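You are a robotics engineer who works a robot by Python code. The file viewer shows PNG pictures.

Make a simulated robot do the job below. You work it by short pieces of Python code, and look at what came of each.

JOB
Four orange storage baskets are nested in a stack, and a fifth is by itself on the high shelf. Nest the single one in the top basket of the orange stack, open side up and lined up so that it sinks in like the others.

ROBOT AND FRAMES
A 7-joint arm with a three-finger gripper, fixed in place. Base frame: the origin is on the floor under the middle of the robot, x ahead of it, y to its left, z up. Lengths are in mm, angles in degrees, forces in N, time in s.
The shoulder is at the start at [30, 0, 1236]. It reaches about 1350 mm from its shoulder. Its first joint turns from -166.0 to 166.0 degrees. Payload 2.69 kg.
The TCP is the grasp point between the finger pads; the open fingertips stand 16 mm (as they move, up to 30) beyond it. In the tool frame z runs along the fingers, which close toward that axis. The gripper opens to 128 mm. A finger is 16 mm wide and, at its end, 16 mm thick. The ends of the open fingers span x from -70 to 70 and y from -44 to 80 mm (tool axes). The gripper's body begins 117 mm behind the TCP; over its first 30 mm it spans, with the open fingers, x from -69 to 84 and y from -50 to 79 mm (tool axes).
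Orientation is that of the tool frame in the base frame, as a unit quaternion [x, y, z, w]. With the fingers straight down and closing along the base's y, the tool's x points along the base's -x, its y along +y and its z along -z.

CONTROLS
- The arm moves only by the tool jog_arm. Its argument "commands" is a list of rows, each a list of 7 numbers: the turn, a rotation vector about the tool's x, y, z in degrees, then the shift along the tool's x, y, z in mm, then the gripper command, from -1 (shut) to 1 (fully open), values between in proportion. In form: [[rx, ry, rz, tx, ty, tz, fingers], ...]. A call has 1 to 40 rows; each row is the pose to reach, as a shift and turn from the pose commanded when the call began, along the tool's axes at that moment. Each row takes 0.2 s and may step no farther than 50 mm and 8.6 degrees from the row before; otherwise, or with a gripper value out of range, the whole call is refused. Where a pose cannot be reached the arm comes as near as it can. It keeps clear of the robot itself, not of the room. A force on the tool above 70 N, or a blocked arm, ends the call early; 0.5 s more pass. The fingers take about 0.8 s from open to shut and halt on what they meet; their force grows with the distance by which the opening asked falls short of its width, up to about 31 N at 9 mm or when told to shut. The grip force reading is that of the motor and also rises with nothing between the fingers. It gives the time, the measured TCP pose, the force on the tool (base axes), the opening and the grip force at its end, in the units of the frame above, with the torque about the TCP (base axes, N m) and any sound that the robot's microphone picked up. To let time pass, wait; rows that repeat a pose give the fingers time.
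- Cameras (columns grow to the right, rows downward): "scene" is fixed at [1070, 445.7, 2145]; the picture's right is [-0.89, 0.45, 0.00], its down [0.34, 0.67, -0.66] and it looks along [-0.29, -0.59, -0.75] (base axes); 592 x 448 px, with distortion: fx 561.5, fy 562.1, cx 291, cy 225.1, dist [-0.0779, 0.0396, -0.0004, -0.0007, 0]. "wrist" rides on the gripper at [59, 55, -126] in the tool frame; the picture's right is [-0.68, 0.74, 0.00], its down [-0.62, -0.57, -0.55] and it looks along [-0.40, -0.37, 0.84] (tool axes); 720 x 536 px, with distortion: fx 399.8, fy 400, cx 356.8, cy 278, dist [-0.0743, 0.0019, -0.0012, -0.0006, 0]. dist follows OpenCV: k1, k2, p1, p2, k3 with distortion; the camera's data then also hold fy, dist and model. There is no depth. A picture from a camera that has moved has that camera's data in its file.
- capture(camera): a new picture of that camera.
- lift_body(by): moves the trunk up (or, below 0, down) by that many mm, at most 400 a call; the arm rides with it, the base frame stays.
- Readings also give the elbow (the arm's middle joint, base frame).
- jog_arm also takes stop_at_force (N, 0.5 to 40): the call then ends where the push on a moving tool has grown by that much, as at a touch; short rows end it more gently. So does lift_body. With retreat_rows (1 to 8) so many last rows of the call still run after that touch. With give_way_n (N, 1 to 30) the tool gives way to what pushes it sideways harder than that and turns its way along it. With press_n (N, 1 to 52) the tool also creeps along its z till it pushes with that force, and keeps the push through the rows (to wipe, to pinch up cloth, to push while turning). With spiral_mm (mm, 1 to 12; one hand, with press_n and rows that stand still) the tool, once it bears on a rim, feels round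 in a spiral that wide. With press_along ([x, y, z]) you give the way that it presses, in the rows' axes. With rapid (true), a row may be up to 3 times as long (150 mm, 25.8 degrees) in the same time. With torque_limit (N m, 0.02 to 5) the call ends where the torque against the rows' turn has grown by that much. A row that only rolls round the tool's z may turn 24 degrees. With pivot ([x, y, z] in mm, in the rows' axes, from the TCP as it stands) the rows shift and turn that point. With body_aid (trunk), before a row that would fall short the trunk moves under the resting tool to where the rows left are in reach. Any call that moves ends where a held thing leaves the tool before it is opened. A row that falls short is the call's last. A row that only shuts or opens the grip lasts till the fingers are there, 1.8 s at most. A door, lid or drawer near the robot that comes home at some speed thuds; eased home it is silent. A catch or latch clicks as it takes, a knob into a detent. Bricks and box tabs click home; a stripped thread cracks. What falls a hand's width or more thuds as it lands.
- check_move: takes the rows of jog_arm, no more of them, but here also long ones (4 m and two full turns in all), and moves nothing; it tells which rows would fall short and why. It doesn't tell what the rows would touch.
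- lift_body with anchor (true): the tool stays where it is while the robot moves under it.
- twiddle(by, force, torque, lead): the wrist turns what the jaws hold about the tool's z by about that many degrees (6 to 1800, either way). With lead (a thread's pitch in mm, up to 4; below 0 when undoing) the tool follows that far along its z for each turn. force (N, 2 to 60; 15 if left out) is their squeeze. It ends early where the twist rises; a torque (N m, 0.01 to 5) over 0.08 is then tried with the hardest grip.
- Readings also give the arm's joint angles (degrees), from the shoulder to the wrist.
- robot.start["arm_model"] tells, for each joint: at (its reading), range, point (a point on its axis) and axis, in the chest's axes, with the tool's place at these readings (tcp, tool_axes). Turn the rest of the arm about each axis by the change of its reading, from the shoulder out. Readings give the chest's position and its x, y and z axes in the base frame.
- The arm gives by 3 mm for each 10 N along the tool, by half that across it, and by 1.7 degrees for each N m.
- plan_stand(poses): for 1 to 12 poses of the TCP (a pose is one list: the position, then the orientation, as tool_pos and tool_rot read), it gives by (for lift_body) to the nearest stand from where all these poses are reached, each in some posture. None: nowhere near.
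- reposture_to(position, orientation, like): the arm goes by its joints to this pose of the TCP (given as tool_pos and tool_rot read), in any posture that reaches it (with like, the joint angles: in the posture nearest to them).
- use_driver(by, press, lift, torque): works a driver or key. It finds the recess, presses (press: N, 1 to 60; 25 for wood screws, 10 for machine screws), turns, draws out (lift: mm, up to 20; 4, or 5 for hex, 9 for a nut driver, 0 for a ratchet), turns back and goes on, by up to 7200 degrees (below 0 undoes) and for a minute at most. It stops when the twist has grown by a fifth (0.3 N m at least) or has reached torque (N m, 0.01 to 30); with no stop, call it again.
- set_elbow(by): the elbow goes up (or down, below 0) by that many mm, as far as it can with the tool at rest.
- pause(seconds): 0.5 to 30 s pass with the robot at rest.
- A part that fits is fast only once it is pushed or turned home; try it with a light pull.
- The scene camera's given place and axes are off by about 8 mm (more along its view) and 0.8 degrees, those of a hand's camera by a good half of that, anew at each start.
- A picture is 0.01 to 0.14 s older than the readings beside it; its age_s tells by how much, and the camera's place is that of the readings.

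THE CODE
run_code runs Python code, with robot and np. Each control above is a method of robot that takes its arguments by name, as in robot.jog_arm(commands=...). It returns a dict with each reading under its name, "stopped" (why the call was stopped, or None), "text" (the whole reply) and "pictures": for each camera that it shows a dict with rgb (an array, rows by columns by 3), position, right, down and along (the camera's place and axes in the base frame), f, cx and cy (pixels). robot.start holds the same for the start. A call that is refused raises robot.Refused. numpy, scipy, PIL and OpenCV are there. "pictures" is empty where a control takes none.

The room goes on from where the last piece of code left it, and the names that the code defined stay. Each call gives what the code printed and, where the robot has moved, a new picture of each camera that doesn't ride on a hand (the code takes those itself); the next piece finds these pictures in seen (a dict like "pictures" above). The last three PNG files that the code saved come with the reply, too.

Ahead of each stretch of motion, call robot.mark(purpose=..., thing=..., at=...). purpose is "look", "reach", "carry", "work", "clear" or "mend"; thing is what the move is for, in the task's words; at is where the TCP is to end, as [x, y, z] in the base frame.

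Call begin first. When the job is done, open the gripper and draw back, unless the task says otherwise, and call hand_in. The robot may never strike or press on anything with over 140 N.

Request:
begin()

```text
The code runs in /workdir/runs/start0.
time: 0.0
tool_pos: [570.5, -89.0, 1334.7]
tool_rot: [0.0, 1.0, -0.001, -0.001]
contact_force: [0.6, -0.2, 0.2]
moment: [0.02, -0.02, 0.02]
finger_gap: 128.2
grasp_force: 0.1
joint angles: [9.3, -9.2, 22.1, 99.6, 0.0, 67.6, -9.3]
elbow: [92.1, -12.5, 1766.5]
trunk travel left (down, up): [-183.0, 167.0]
chest position: [-0.2, 1.0, 1234.6]
chest axes: [[1.0, 0.0002, -0.0001], [-0.0002, 1.0, 0.0], [0.0001, 0.0, 1.0]]
at 0 s; pictures: scene
```

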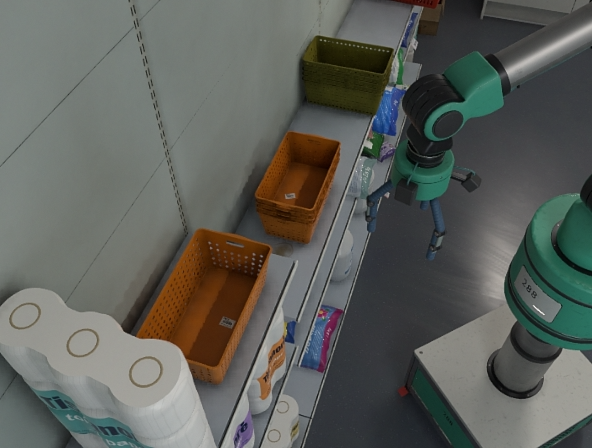

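```python
from PIL import Image
import cv2, json
print(robot.start.keys())
for k,v in robot.start.items():
    if k not in('pictures',): print(k, v)
s=robot.capture(camera='scene'); w=robot.capture(camera='wrist')
S0=s['pictures']['scene']; W0=w['pictures']['wrist']
print({k:v for k,v in S0.items() if k!='rgb'})
print({k:v for k,v in W0.items() if k!='rgb'})
Image.fromarray(S0['rgb']).resize((592*3,448*3),Image.LANCZOS).save('s0.png')
Image.fromarray(W0['rgb']).resize((1440,1072),Image.LANCZOS).save('w0.png')
```

```text
dict_keys(['stopped', 'text', 'time', 'tool_pos', 'tool_rot', 'contact_force', 'moment', 'finger_gap', 'grasp_force', 'joint angles', 'elbow', 'trunk travel left (down, up)', 'chest position', 'chest axes', 'pictures', 'arm_model'])
stopped None
text time: 0.0
tool_pos: [570.5, -89.0, 1334.7]
tool_rot: [0.0, 1.0, -0.001, -0.001]
contact_force: [0.6, -0.2, 0.2]
moment: [0.02, -0.02, 0.02]
finger_gap: 128.2
grasp_force: 0.1
joint angles: [9.3, -9.2, 22.1, 99.6, 0.0, 67.6, -9.3]
elbow: [92.1, -12.5, 1766.5]
trunk travel left (down, up): [-183.0, 167.0]
chest position: [-0.2, 1.0, 1234.6]
chest axes: [[1.0, 0.0002, -0.0001], [-0.0002, 1.0, 0.0], [0.0001, 0.0, 1.0]]
time 0.0
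tool_pos [570.5, -89.0, 1334.7]
tool_rot [0.0, 1.0, -0.001, -0.001]
contact_force [0.6, -0.2, 0.2]
moment [0.02, -0.02, 0.02]
finger_gap 128.2
grasp_force 0.1
joint angles [9.3, -9.2, 22.1, 99.6, 0.0, 67.6, -9.3]
elbow [92.1, -12.5, 1766.5]
trunk travel left (down, up) [-183.0, 167.0]
chest position [-0.2, 1.0, 1234.6]
chest axes [[1.0, 0.0002, -0.0001], [-0.0002, 1.0, 0.0], [0.0001, 0.0, 1.0]]
arm_model {'at': [9.31, -9.21, 22.09, 99.56, 0.0, 67.56, -9.33], 'range': [[-164.0, 164.0], [-84.0, 118.0], [-26.0, 95.0], [2.0, 147.0], [-164.0, 164.0], [-115.0, 115.0], [-172.0, 172.0]], 'point': [[29.9, 0.0, -177.7], [29.9, 0.0, 0.3], [-13.6, 7.1, 272.3], [90.3, -9.9, 531.0], [255.7, -37.1, 510.4], [571.3, -88.8, 378.4], [571.3, -88.8, 308.4]], 'axis': [[0.0001, 0.0, -1.0], [0.1618, 0.9868, 0.0], [0.1618, 0.9868, 0.0], [0.1618, 0.9868, 0.0], [0.9121, -0.1496, -0.3816], [0.1618, 0.9868, 0.0], [0.0001, 0.0, -1.0]], 'slides': [False, False, False, False, False, False, False], 'tcp': [571.3, -88.8, 98.4], 'tool_axes': [[-1.0, -0.0002, -0.0001], [-0.0002, 1.0, 0.0], [0.0001, 0.0, -1.0]]}
{'position': array([1070. ,  445.7, 2145. ]), 'right': array([-0.8947,  0.4467,  0.    ]), 'down': array([ 0.3368,  0.6745, -0.657 ]), 'along': array([-0.2935, -0.5878, -0.7539]), 'f': 561.5, 'cx': 291.0, 'cy': 225.1, 'fy': 562.1, 'dist': array([-0.0779,  0.0396, -0.0004, -0.0007,  0.    ]), 'model': 'radial', 'age_s': 0.131}
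{'position': array([ 511.6,  -33.4, 1460. ]), 'right': array([0.6763, 0.7367, 0.0014]), 'down': array([ 0.6151, -0.5658,  0.5492]), 'along': array([ 0.4053, -0.3705, -0.8357]), 'f': 399.8, 'cx': 356.8, 'cy': 278.0, 'fy': 400.0, 'dist': array([-0.0743,  0.0019, -0.0012, -0.0006,  0.    ]), 'model': 'radial', 'age_s': 0.121}
at 0 s; pictures: s0.png, w0.png
```

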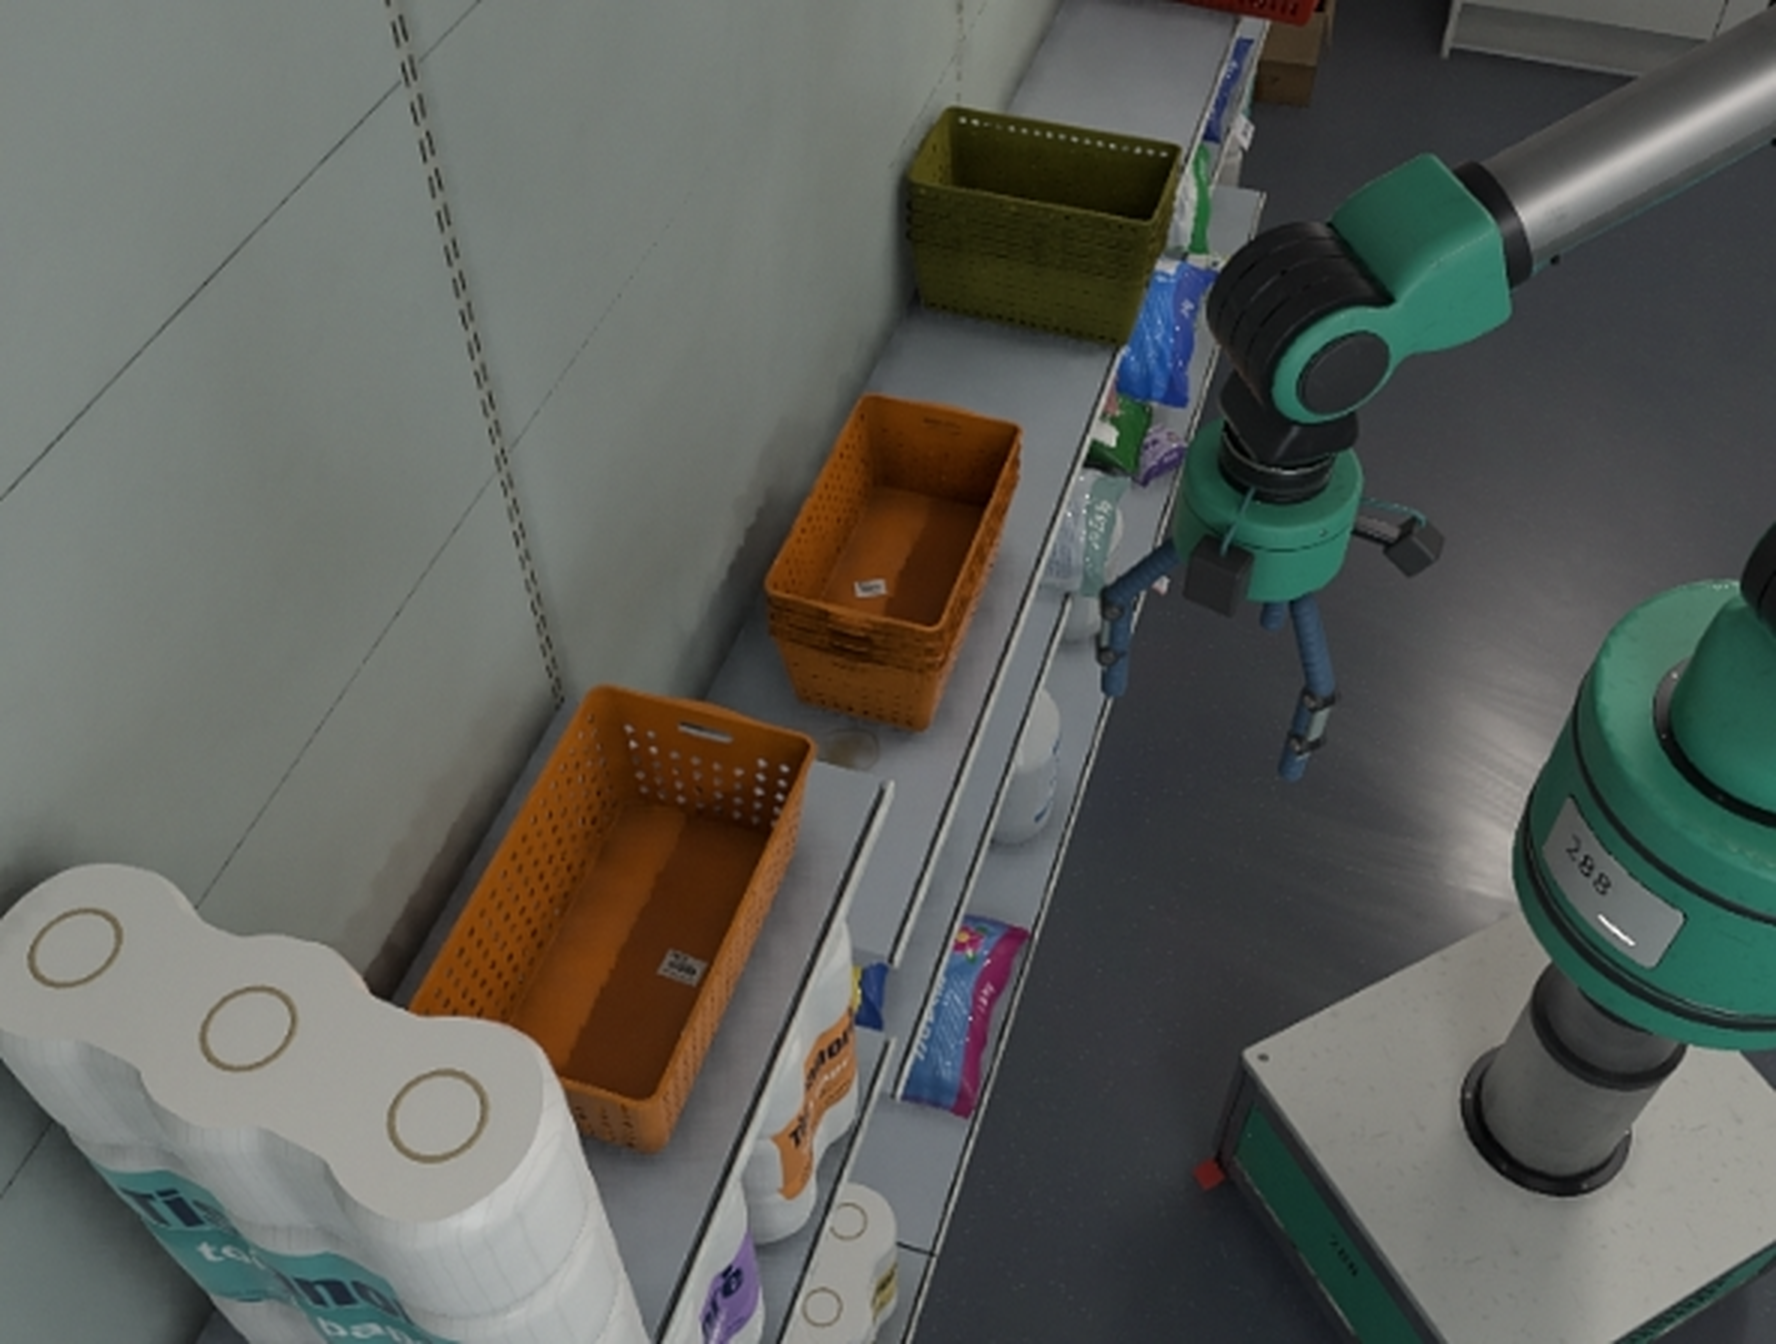

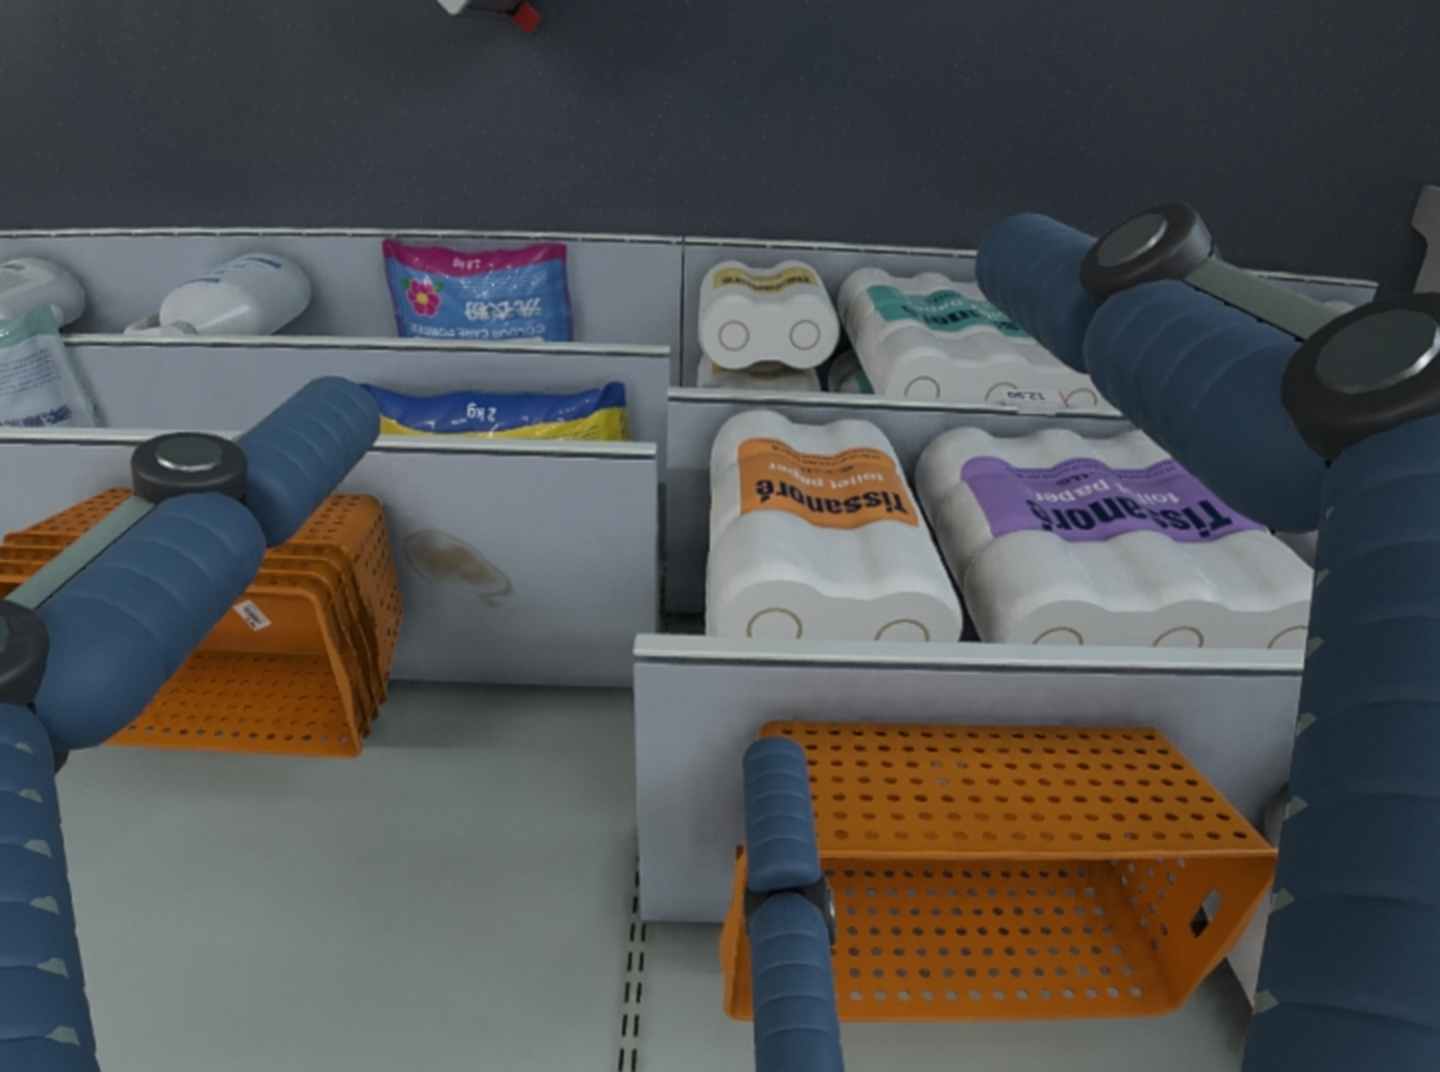

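```python
from PIL import ImageDraw
from scipy.spatial.transform import Rotation as Rot
from scipy.optimize import least_squares
def K(c): return np.array([[c['f'],0,c['cx']],[0,c['fy'],c['cy']],[0,0,1.]])
def Rm(c): return np.array([c['right'],c['down'],c['along']])
def ray(c,uv):
    p=cv2.undistortPoints(np.array([[uv]],float),K(c),np.array(c['dist'],float))[0,0]
    d=Rm(c).T@np.array([p[0],p[1],1.]); return np.array(c['position'],float), d/np.linalg.norm(d)
def proj(c,P):
    P=np.atleast_2d(np.array(P,float)); q=(P-c['position'])@Rm(c).T
    uv,_=cv2.projectPoints(q,np.zeros(3),np.zeros(3),K(c),np.array(c['dist'],float)); return uv[:,0]
def tri(*obs):
    A=np.zeros((3,3));b=np.zeros(3)
    rs=[ray(c,uv) for c,uv in obs]
    for o,d in rs:
        M=np.eye(3)-np.outer(d,d);A+=M;b+=M@o
    P=np.linalg.solve(A,b)
    return P,[round(float(np.linalg.norm(np.cross(P-o,d))),1) for o,d in rs]
def atz(c,uv,z):
    o,d=ray(c,uv); return o+d*(z-o[2])/d[2]
def zoom(c,box,sc,name,pts=None,lines=None,gain=1.0,grid=10):
    x0,y0,x1,y1=box
    a=np.clip(c['rgb'].astype(float)*gain,0,255).astype(np.uint8)
    im=Image.fromarray(a).crop(box).resize(((x1-x0)*sc,(y1-y0)*sc),Image.BICUBIC)
    d=ImageDraw.Draw(im)
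    T=lambda u,v:((u-x0+.5)*sc,(v-y0+.5)*sc)
    if grid:
        for x in range((x0//grid+1)*grid,x1,grid):
            X=T(x,0)[0]; d.line([(X,0),(X,8)],fill=(255,255,0)); d.text((X-8,10),str(x),fill=(255,255,0))
            for y in range((y0//grid+1)*grid,y1,grid):
                Y=T(0,y)[1]; d.ellipse([X-1,Y-1,X+1,Y+1],fill=(0,255,255))
        for y in range((y0//grid+1)*grid,y1,grid):
            Y=T(0,y)[1]; d.line([(0,Y),(8,Y)],fill=(255,255,0)); d.text((10,Y-5),str(y),fill=(255,255,0))
    if pts is not None:
        for u,v in pts:
            X,Y=T(u,v); d.ellipse([X-3,Y-3,X+3,Y+3],outline=(255,0,255))
    if lines is not None:
        for L in lines:
            d.line([T(u,v) for u,v in L],fill=(0,255,0),width=1)
    im.save(name)
zoom(S0,(125,215,305,395),7,'a.png',gain=1.4)
zoom(S0,(240,120,360,255),9,'b.png',gain=1.4)
zoom(W0,(300,300,660,536),4,'c.png',gain=1.3,grid=20)
```

```text
at 0 s; pictures: a.png, b.png, c.png
```

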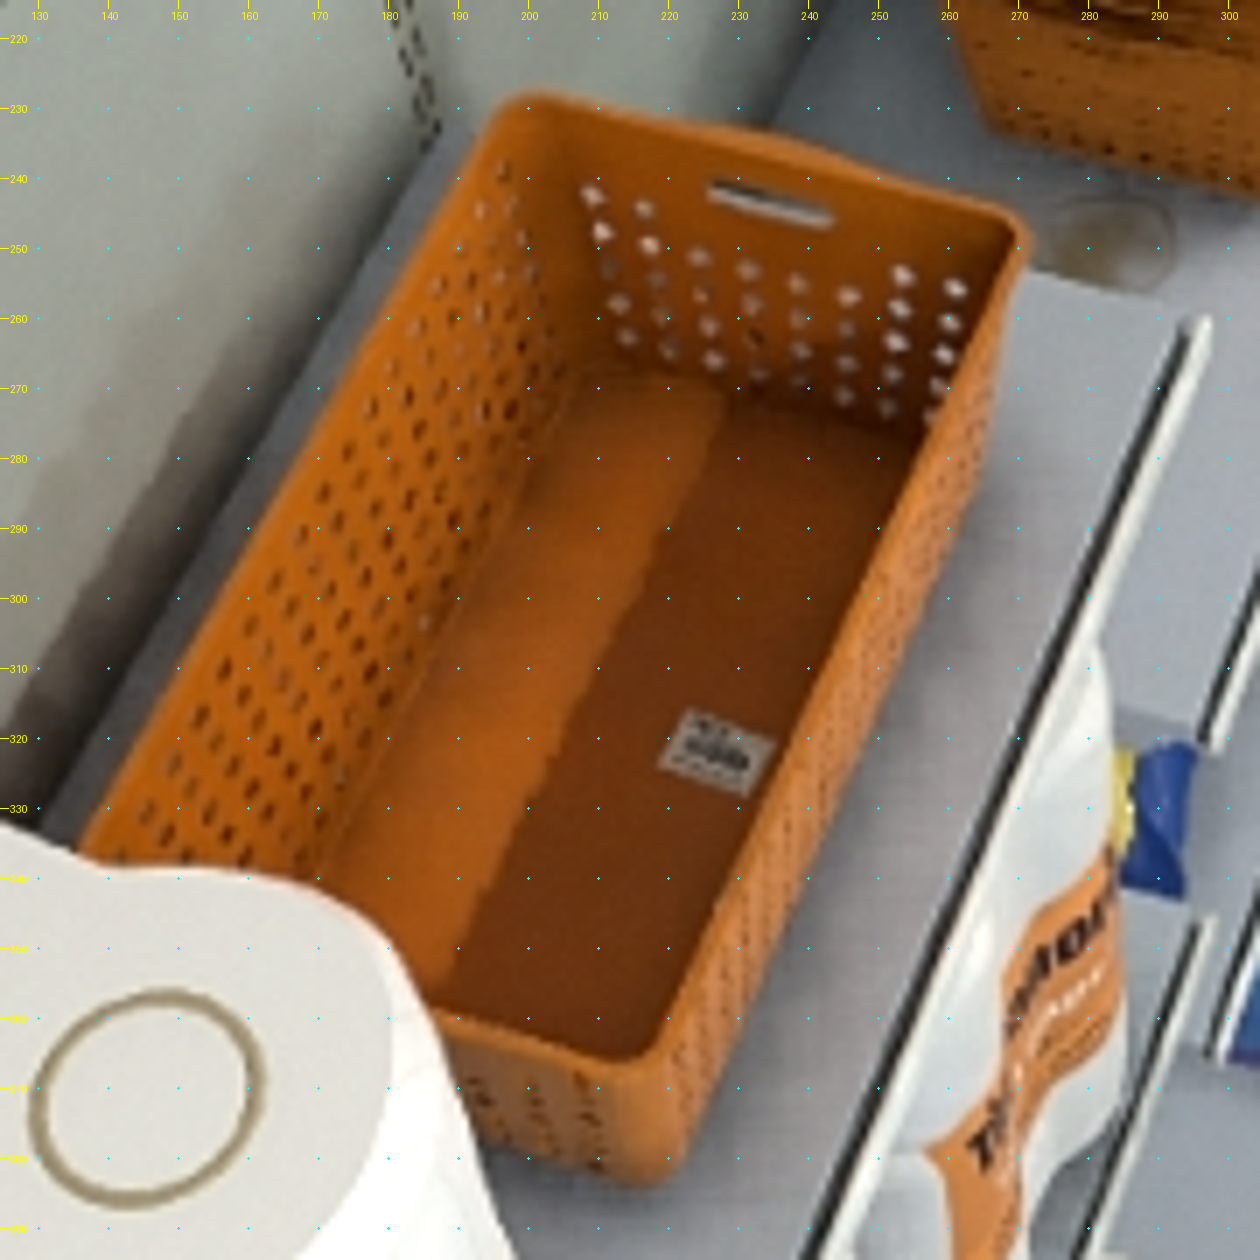

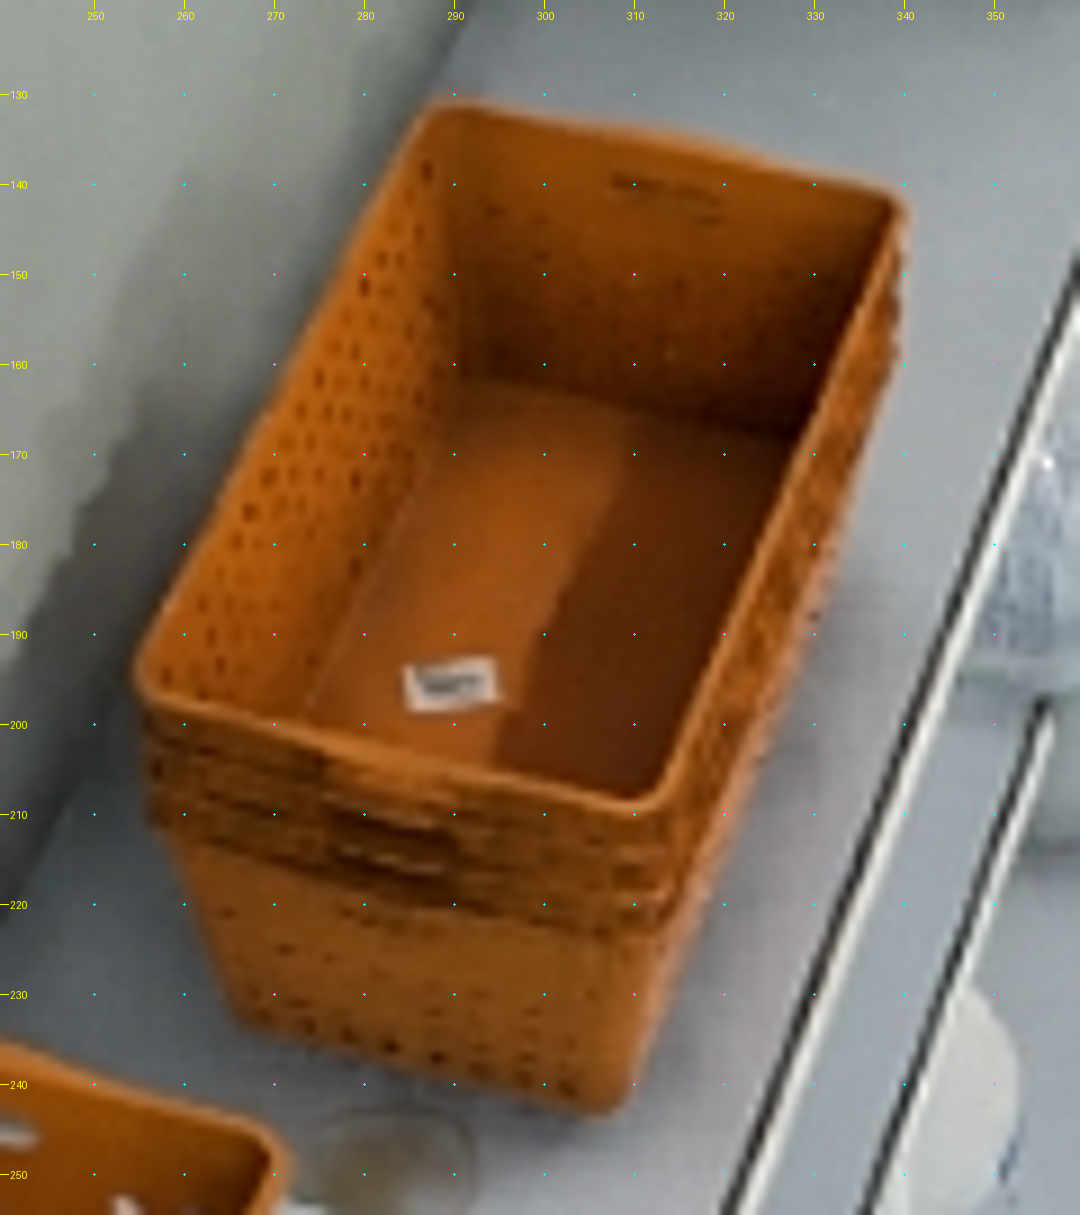

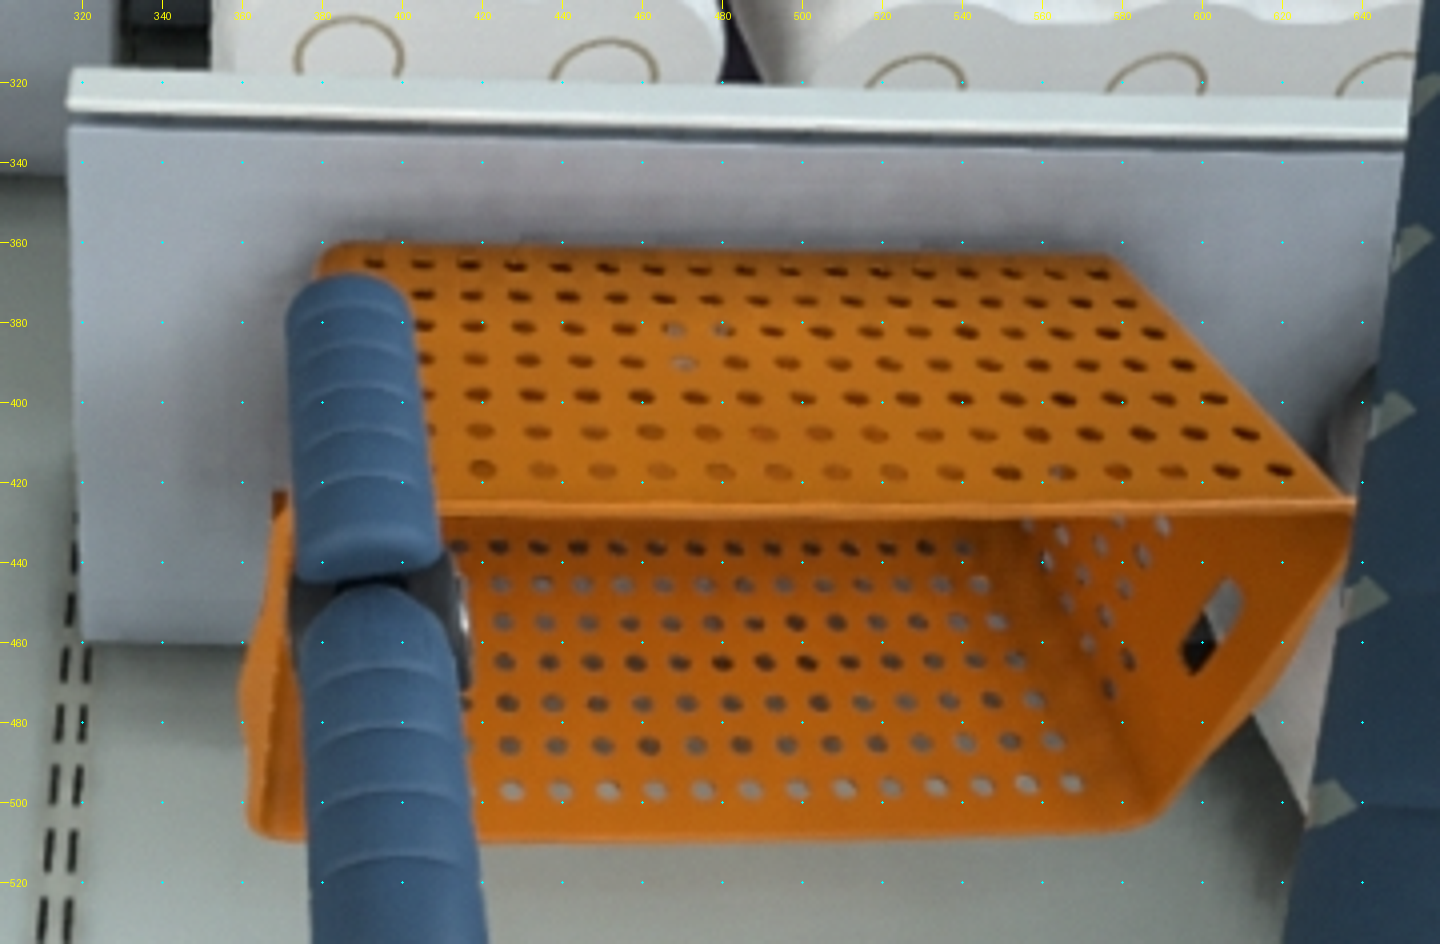

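```python
np.set_printoptions(precision=1,suppress=True)
for n,a,b in [('far-wall',(197.5,227),(362,510)),('far-front',(272,245.5),(368,423)),('near-front',(216.5,368),(640,425)),('shelf corner',(296.5,260),(316.5,325)),('shelf back corner',(187,233),(320,460)),('bottom near front',(220,385),(578,363)),
  ('stack near-wall',(253.5,196),(181,378)),('stack near-front',(313,210),(160,294)),('low shelf corner',(297,322),(328,224)),('stain',(283,249),(229,283))]:
    print(n,*tri((S0,a),(W0,b)))
zoom(W0,(0,200,340,400),4,'c.png',gain=1.3,grid=20)
zoom(S0,(0,260,260,448),5,'a.png',gain=1.2,grid=20)
zoom(S0,(350,120,500,280),7,'b.png',gain=1.5,grid=20)
```

```text
far-wall [ 892.6 -371.9 1211.4] [2.0, 2.0]
far-front [ 767.7 -251.7 1209.4] [1.3, 1.3]
near-front [ 981.1  -44.7 1204. ] [5.2, 5.2]
shelf corner [ 700.5 -267.5 1102.7] [2.4, 2.4]
shelf back corner [ 900.7 -465.8 1097.7] [3.2, 3.2]
bottom near front [ 978.9  -65.  1095.1] [7.1, 7.1]
stack near-wall [ 676.9 -575.7 1015.7] [1.8, 1.8]
stack near-front [ 559.8 -442.1 1028.8] [3.4, 3.4]
low shelf corner [ 699.1 -268.2  828.9] [5.7, 5.7]
stain [ 644.8 -454.9  895.7] [2.4, 2.4]
at 0 s; pictures: c.png, a.png, b.png
```

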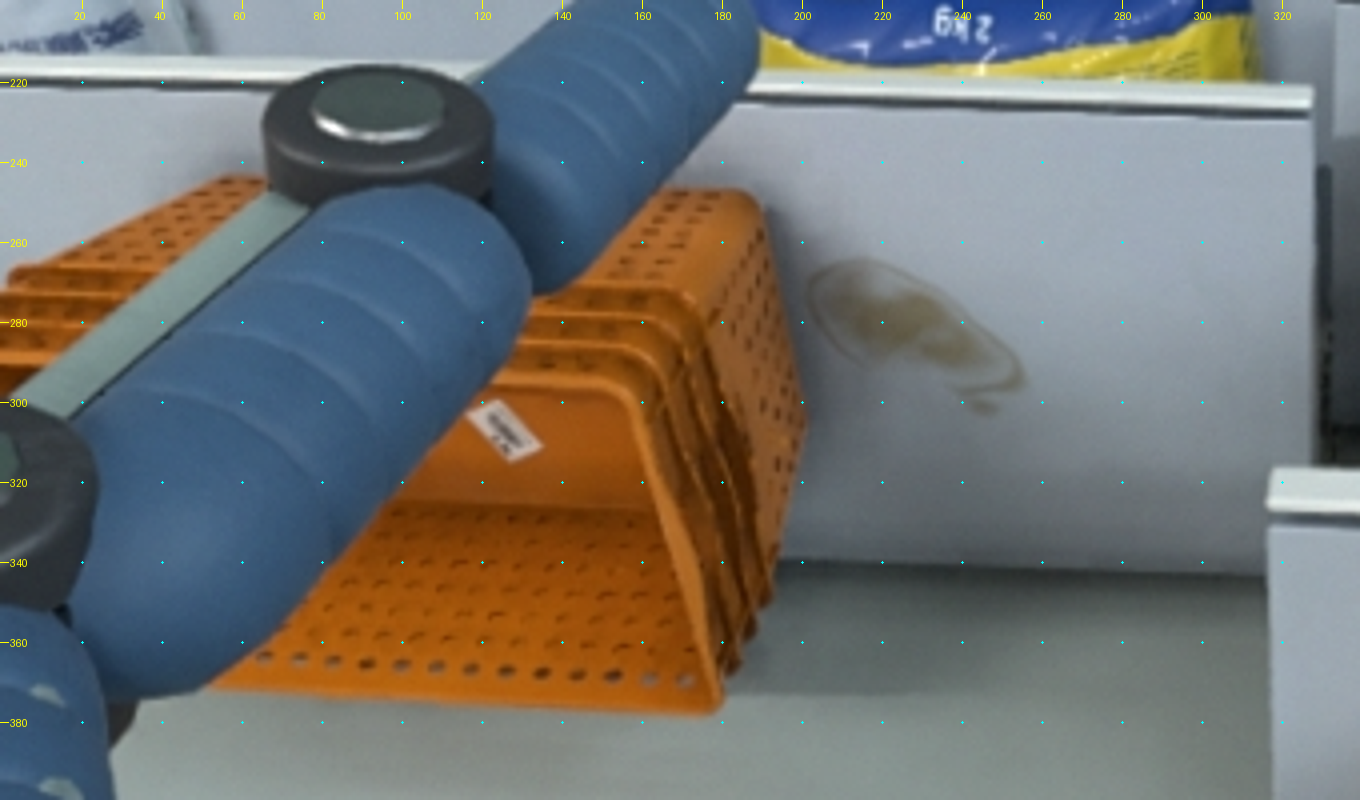

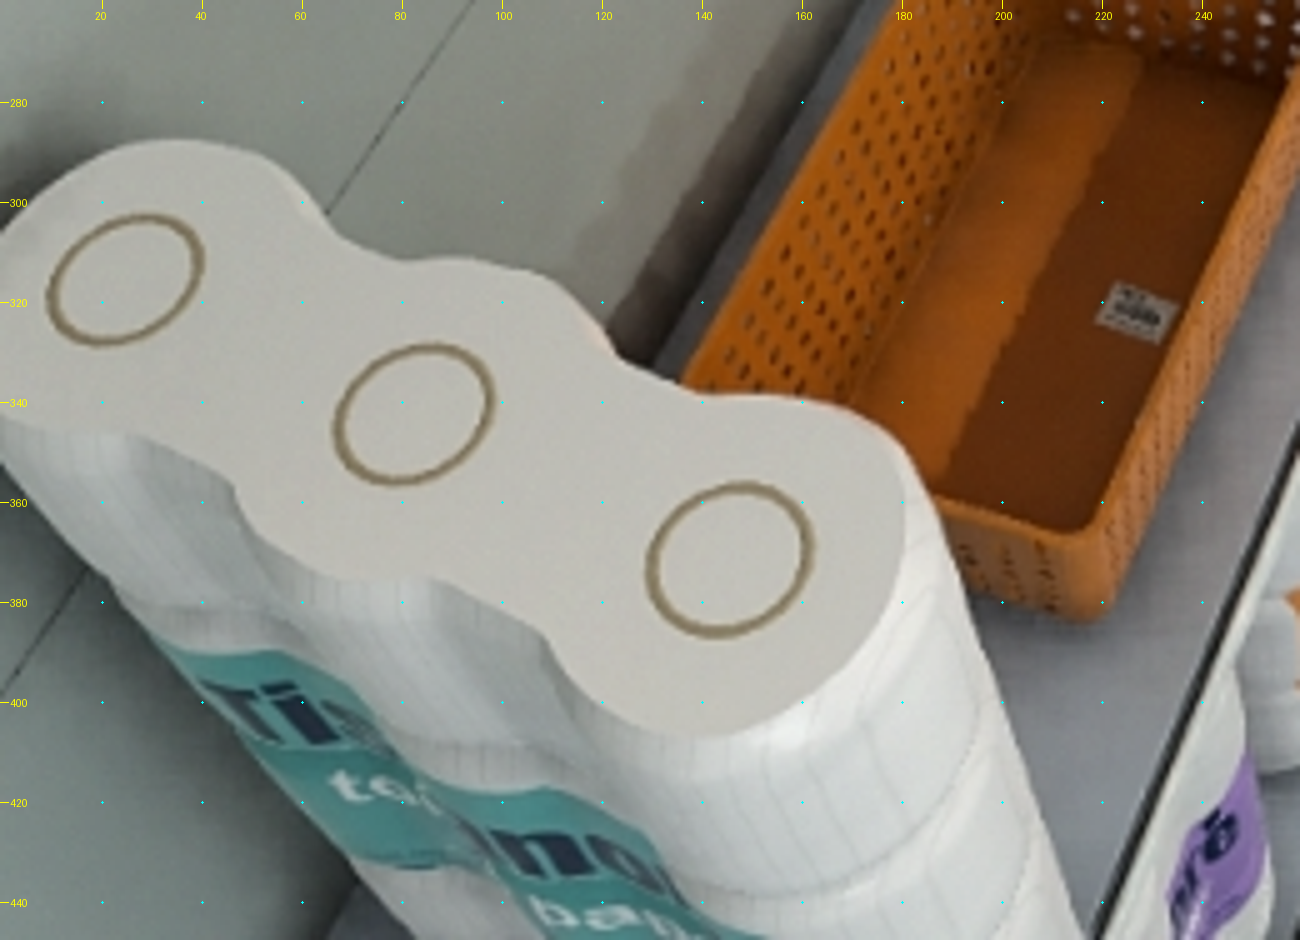

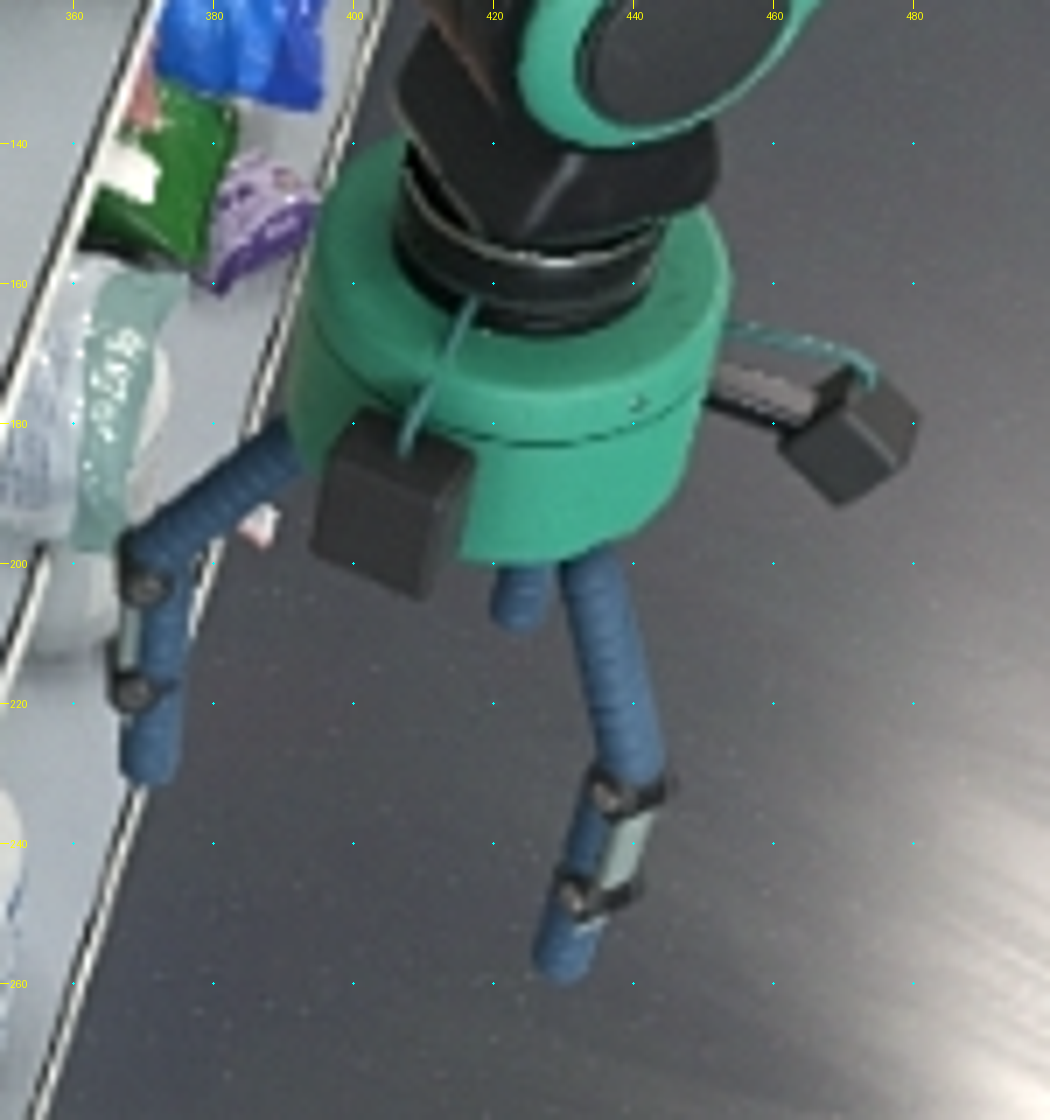

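```python
from scipy import ndimage as ndi
def blobs(c,box,k=15,thr=14,amin=4,amax=400):
    x0,y0,x1,y1=box
    a=c['rgb']; bg=cv2.medianBlur(np.ascontiguousarray(a),k).astype(float)
    d=np.linalg.norm(cv2.GaussianBlur(a.astype(np.float32),(0,0),0.6)-bg,axis=2)
    orange=(bg[...,0]>1.35*bg[...,1])&(bg[...,1]>1.8*bg[...,2])
    m=(d>thr)&orange; mm=np.zeros_like(m); mm[y0:y1,x0:x1]=1; m&=mm
    lab,n=ndi.label(m); out=[]
    for i in range(1,n+1):
        ys,xs=np.nonzero(lab==i)
        if amin<=len(xs)<=amax and np.ptp(xs)<k and np.ptp(ys)<k:
            w=np.minimum(d[ys,xs],np.percentile(d[ys,xs],60)); out.append((np.average(xs,weights=w),np.average(ys,weights=w)))
    return np.array(out)
B0=blobs(W0,(380,355,640,510),k=13,thr=12)
def gridmatch(B,c,anchors,ni,nj,tol=2.5):
    und=lambda p: cv2.undistortPoints(np.array(p,float).reshape(-1,1,2),K(c),np.array(c['dist'],float),P=K(c))[:,0]
    Bu=und(B)
    H,_=cv2.findHomography(np.array([a[0] for a in anchors],float),und([a[1] for a in anchors]))
    ij=np.array([(i,j) for i in range(ni) for j in range(nj)],float)
    for it in range(3):
        p=cv2.perspectiveTransform(ij[None],H)[0]
        D=np.linalg.norm(p[:,None]-Bu[None],axis=2); k=D.argmin(1); ok=D.min(1)<tol
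        H,_=cv2.findHomography(ij[ok],Bu[k[ok]])
    print('matched',ok.sum(),'rms',np.sqrt((D.min(1)[ok]**2).mean()).round(2))
    return ij[ok],B[k[ok]]
# i: column from the far end (0) to the paper end (16); j: row from the bottom (0) to the top (6)
F0=gridmatch(B0,W0,[((0,0),(393,365.5)),((16,0),(574,368)),((16,6),(619,417)),((2,6),(420,416.7))],17,7)
K0=gridmatch(B0,W0,[((16,6),(567,495.3)),((4,6),(427.5,497)),((16,0),(540,436)),((4,0),(424,436))],17,7)
zoom(W0,(360,340,660,536),5,'c.png',pts=np.vstack([F0[1],K0[1]]),gain=1.3,grid=0)
```

```text
matched 109 rms 0.65
matched 93 rms 0.6
at 0 s; pictures: c.png
```

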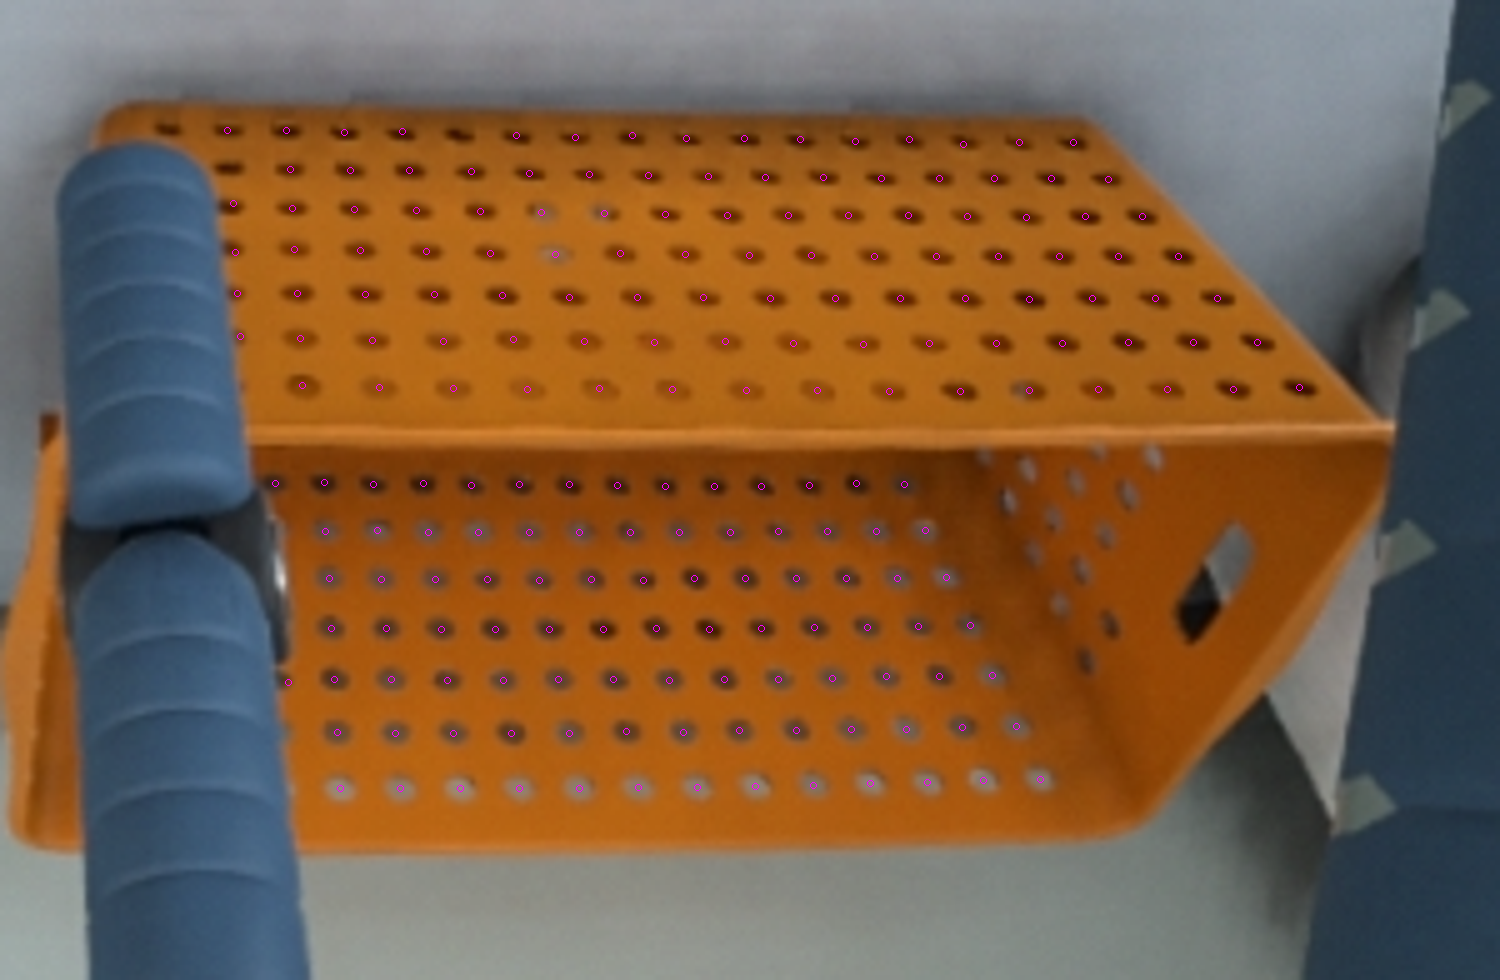

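```python
np.set_printoptions(precision=2,suppress=True)
def holes(ij,side,g):
    pb,pt,pz,hw,dr,d0=g
    i,j=ij[:,0],ij[:,1]
    return np.c_[(i-8)*(pb+(pt-pb)*j/6), side*(hw-np.tan(np.radians(dr))*(6-j)*pz), -d0-(6-j)*pz]
def place(P,pos,yaw,tilt=(0,0)): return (Rot.from_euler('z',yaw,degrees=True)*Rot.from_rotvec([tilt[0],tilt[1],0],degrees=True)).apply(P)+pos
def res(x):
    pos=np.array([x[0],x[1],1207.]);g=list(x[3:8])+[13.]
    r=[(proj(W0,place(holes(F0[0],1,g),pos,x[2],x[8:10]))-F0[1]).ravel(),(proj(W0,place(holes(K0[0],-1,g),pos,x[2],x[8:10]))-K0[1]).ravel(),x[8:10]/0.5]
    return np.concatenate(r)
f=least_squares(res,[937,-208,44,14,15,14,80,6,0,0],loss='soft_l1',f_scale=0.4);print(f.x,np.sqrt(np.mean(f.fun**2)))
pos=np.array([f.x[0],f.x[1],1207]);yaw=f.x[2]
loc=lambda P:Rot.from_euler('z',-yaw,degrees=True).apply(P-pos)
for uv in [(420,424.5),(420,429),(600,424.3),(600,428.3),(430,510),(560,508.5),(363,500),(600,492),(630,445)]: print('W',uv,loc(atz(W0,uv,1207)))
for uv in [(197.5,227),(272,245.5),(216.5,368),(136,336)]: print('S',uv,loc(atz(S0,uv,1207)))
for z in (1010,1020,1030):
    C=np.array([atz(S0,uv,z) for uv in [(253.3,196.5),(313,210.5),(341,141),(287,129.5)]]);print(z,C,np.linalg.norm(C-np.roll(C,1,0),axis=1),C.mean(0))
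for z in (1400,1450,1500):
    print([loc(atz(S0,uv,z)) for uv in [(25,315.5),(82.5,342),(145.5,371.5),(170,342)]])
```

```text
[ 940.38 -211.04   45.28   14.53   15.88   14.2    82.85    7.39   -0.07
   -0.12] 0.2388253325867797
W (420, 424.5) [-97.95  88.04   0.  ]
W (420, 429) [-96.96  80.59   0.  ]
W (600, 424.3) [95.25 87.86  0.  ]
W (600, 428.3) [98.15 80.95  0.  ]
W (430, 510) [-60.93 -90.6    0.  ]
W (560, 508.5) [115.02 -92.98   0.  ]
W (363, 500) [-148.59  -65.94    0.  ]
W (600, 492) [155.26 -53.24   0.  ]
W (630, 445) [148.66  48.78   0.  ]
S (197.5, 227) [-148.84  -79.97    0.  ]
S (272, 245.5) [-150.84   94.23    0.  ]
S (216.5, 368) [151.65  93.66   0.  ]
S (136, 336) [139.27 -78.09   0.  ]
1010 [[ 675.29 -581.66 1010.  ]
 [ 550.41 -459.76 1010.  ]
 [ 335.91 -678.37 1010.  ]
 [ 460.84 -802.45 1010.  ]] [307.79 174.51 306.27 176.08] [ 505.61 -630.56 1010.  ]
1020 [[ 678.76 -572.61 1020.  ]
 [ 554.99 -451.78 1020.  ]
 [ 342.38 -668.46 1020.  ]
 [ 466.21 -791.45 1020.  ]] [305.08 172.97 303.57 174.53] [ 510.58 -621.08 1020.  ]
1030 [[ 682.24 -563.56 1030.  ]
 [ 559.57 -443.8  1030.  ]
 [ 348.85 -658.56 1030.  ]
 [ 471.57 -780.45 1030.  ]] [302.37 171.44 300.87 172.98] [ 515.56 -611.59 1030.  ]
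[array([ 249.5, -169.8,  193. ]), array([260.74, -58.01, 193.  ]), array([273.21,  55.14, 193.  ]), array([218.13,  67.64, 193.  ])]
[array([ 270.19, -133.57,  243.  ]), array([280.68, -29.29, 243.  ]), array([292.31,  76.28, 243.  ]), array([240.93,  87.93, 243.  ])]
[array([290.89, -97.35, 293.  ]), array([300.62,  -0.56, 293.  ]), array([311.42,  97.41, 293.  ]), array([263.74, 108.23, 293.  ])]
at 0 s; pictures: none, as the robot has not moved
```

```python
from scipy.spatial.transform import Slerp
cmd={'p':np.array(robot.start['tool_pos'],float),'R':Rot.from_quat(robot.start['tool_rot'])}
def toolR(yaw,tilt):
    u=np.array([np.cos(np.radians(yaw)),np.sin(np.radians(yaw)),0]);v=np.array([-u[1],u[0],0]);w=np.array([0,0,1.])
    t=np.radians(tilt); z=-w*np.cos(t)-v*np.sin(t); x=-u; y=np.cross(z,x)
    return Rot.from_matrix(np.c_[x,y,z])
def mkrows(poses):
    rows=[]
    for p,R,g in poses:
        rows.append([float(a) for a in list((cmd['R'].inv()*R).as_rotvec(degrees=True))+list(cmd['R'].inv().apply(np.array(p)-cmd['p']))+[g]])
    return rows
def run(poses,**kw):
    r=robot.jog_arm(commands=mkrows(poses),**kw)
    if r['stopped']: cmd['p']=np.array(r['tool_pos'],float);cmd['R']=Rot.from_quat(r['tool_rot'])
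    else: cmd['p']=np.array(poses[-1][0],float);cmd['R']=poses[-1][1]
    print(r['text']); print('cmd',cmd['p'],cmd['R'].as_quat().round(4).tolist()); return r
def bez(P,t):
    P=[np.array(p,float) for p in P]
    while len(P)>1: P=[a*(1-t)+b*t for a,b in zip(P[:-1],P[1:])]
    return P[0]
def ease(t): return t*t*(3-2*t)
def curve(ctrl,R1,g0,g1,n):
    ts=np.linspace(0,1,400);C=np.array([bez([cmd['p']]+list(ctrl),t) for t in ts]);L=np.r_[0,np.cumsum(np.linalg.norm(np.diff(C,axis=0),axis=1))]
    sl=Slerp([0,1],Rot.concatenate([cmd['R'],R1]));out=[]
    for k in range(1,n+1):
        s=ease(k/n);out.append((np.array([np.interp(s*L[-1],L,C[:,a]) for a in range(3)]),sl(s),g0+(g1-g0)*s))
    return out
Rg=toolR(45.3,9)
G=place(np.array([0,82.,0]),pos,yaw); print(G)
PRE=G-Rg.apply([0,0,70])
ps=curve([PRE+np.array([-60,25,60]),PRE],Rg,1,-0.06,11)
print(np.array([p for p,_,_ in ps]))
print(robot.check_move(commands=mkrows(ps))['text'])
T=place(np.array([0,82.,0]),np.array([513,-617,1050.]),45.6)
print(robot.check_move(commands=mkrows([(PRE,Rg,0),(G,Rg,0),(G+[0,0,50],Rg,0),(T+[0,0,200],Rg,0),(T,Rg,0)]))['text'])
for uv in [(150,271),(150,279),(148,286.5),(140,295)]:
    o,d=ray(W0,uv); v=np.array([-.714,.70,0]); t=((np.array([559.8,-442.1,1028.8])-o)@v)/(d@v); print(o+t*d)
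```

```text
[ 882.12 -153.34 1207.  ]
[[ 577.9   -89.96 1334.73]
 [ 598.2   -92.65 1334.66]
 [ 628.49  -96.79 1334.1 ]
 [ 665.88 -102.16 1332.53]
 [ 707.42 -108.52 1329.36]
 [ 750.08 -115.66 1323.98]
 [ 790.71 -123.31 1315.9 ]
 [ 826.06 -131.06 1305.02]
 [ 852.91 -138.21 1292.34]
 [ 869.06 -143.56 1280.99]
 [ 874.33 -145.64 1276.14]]
every row is in reach
every row is in reach
[ 533.53 -468.9   968.24]
[ 539.94 -462.36  989.3 ]
[ 543.62 -458.6  1008.08]
[ 542.04 -460.22 1028.59]
at 0 s; pictures: scene
```

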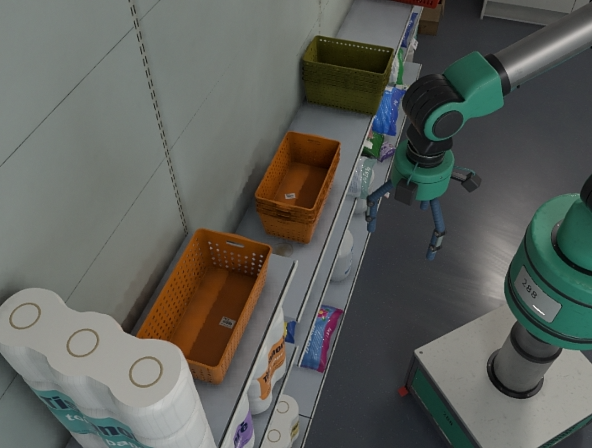

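```python
robot.mark(purpose='reach',thing='single orange basket',at=[float(a) for a in G])
r=run(ps)
w=robot.capture(camera='wrist');W1=w['pictures']['wrist'];r1=w
S1=robot.capture(camera='scene')['pictures']['scene']
zoom(W1,(0,0,720,536),2,'a.png',gain=1.1,grid=40)
zoom(S1,(150,130,350,350),6,'b.png',gain=1.4,grid=20)
```

```text
time: 3.0
tool_pos: [876.3, -145.7, 1275.3]
tool_rot: [-0.384, 0.92, -0.071, 0.031]
contact_force: [-0.6, -0.7, 0.5]
moment: [-0.01, 0.02, 0.01]
finger_gap: 58.9
grasp_force: 0.2
joint angles: [8.1, 23.6, 17.3, 67.1, -5.6, 64.8, -51.4]
elbow: [350.8, -46.2, 1665.0]
joints allow a turn about the tool's z of: [220.0, -120.0]
trunk travel left (down, up): [-183.0, 167.0]
chest position: [0.0, 1.0, 1234.6]
chest axes: [[1.0, 0.0002, -0.0002], [-0.0002, 1.0, 0.0], [0.0002, 0.0, 1.0]]
cmd [ 874.33 -145.64 1276.14] [-0.3839, 0.92, -0.0724, 0.0302]
at 3 s; pictures: scene, a.png, b.png
```

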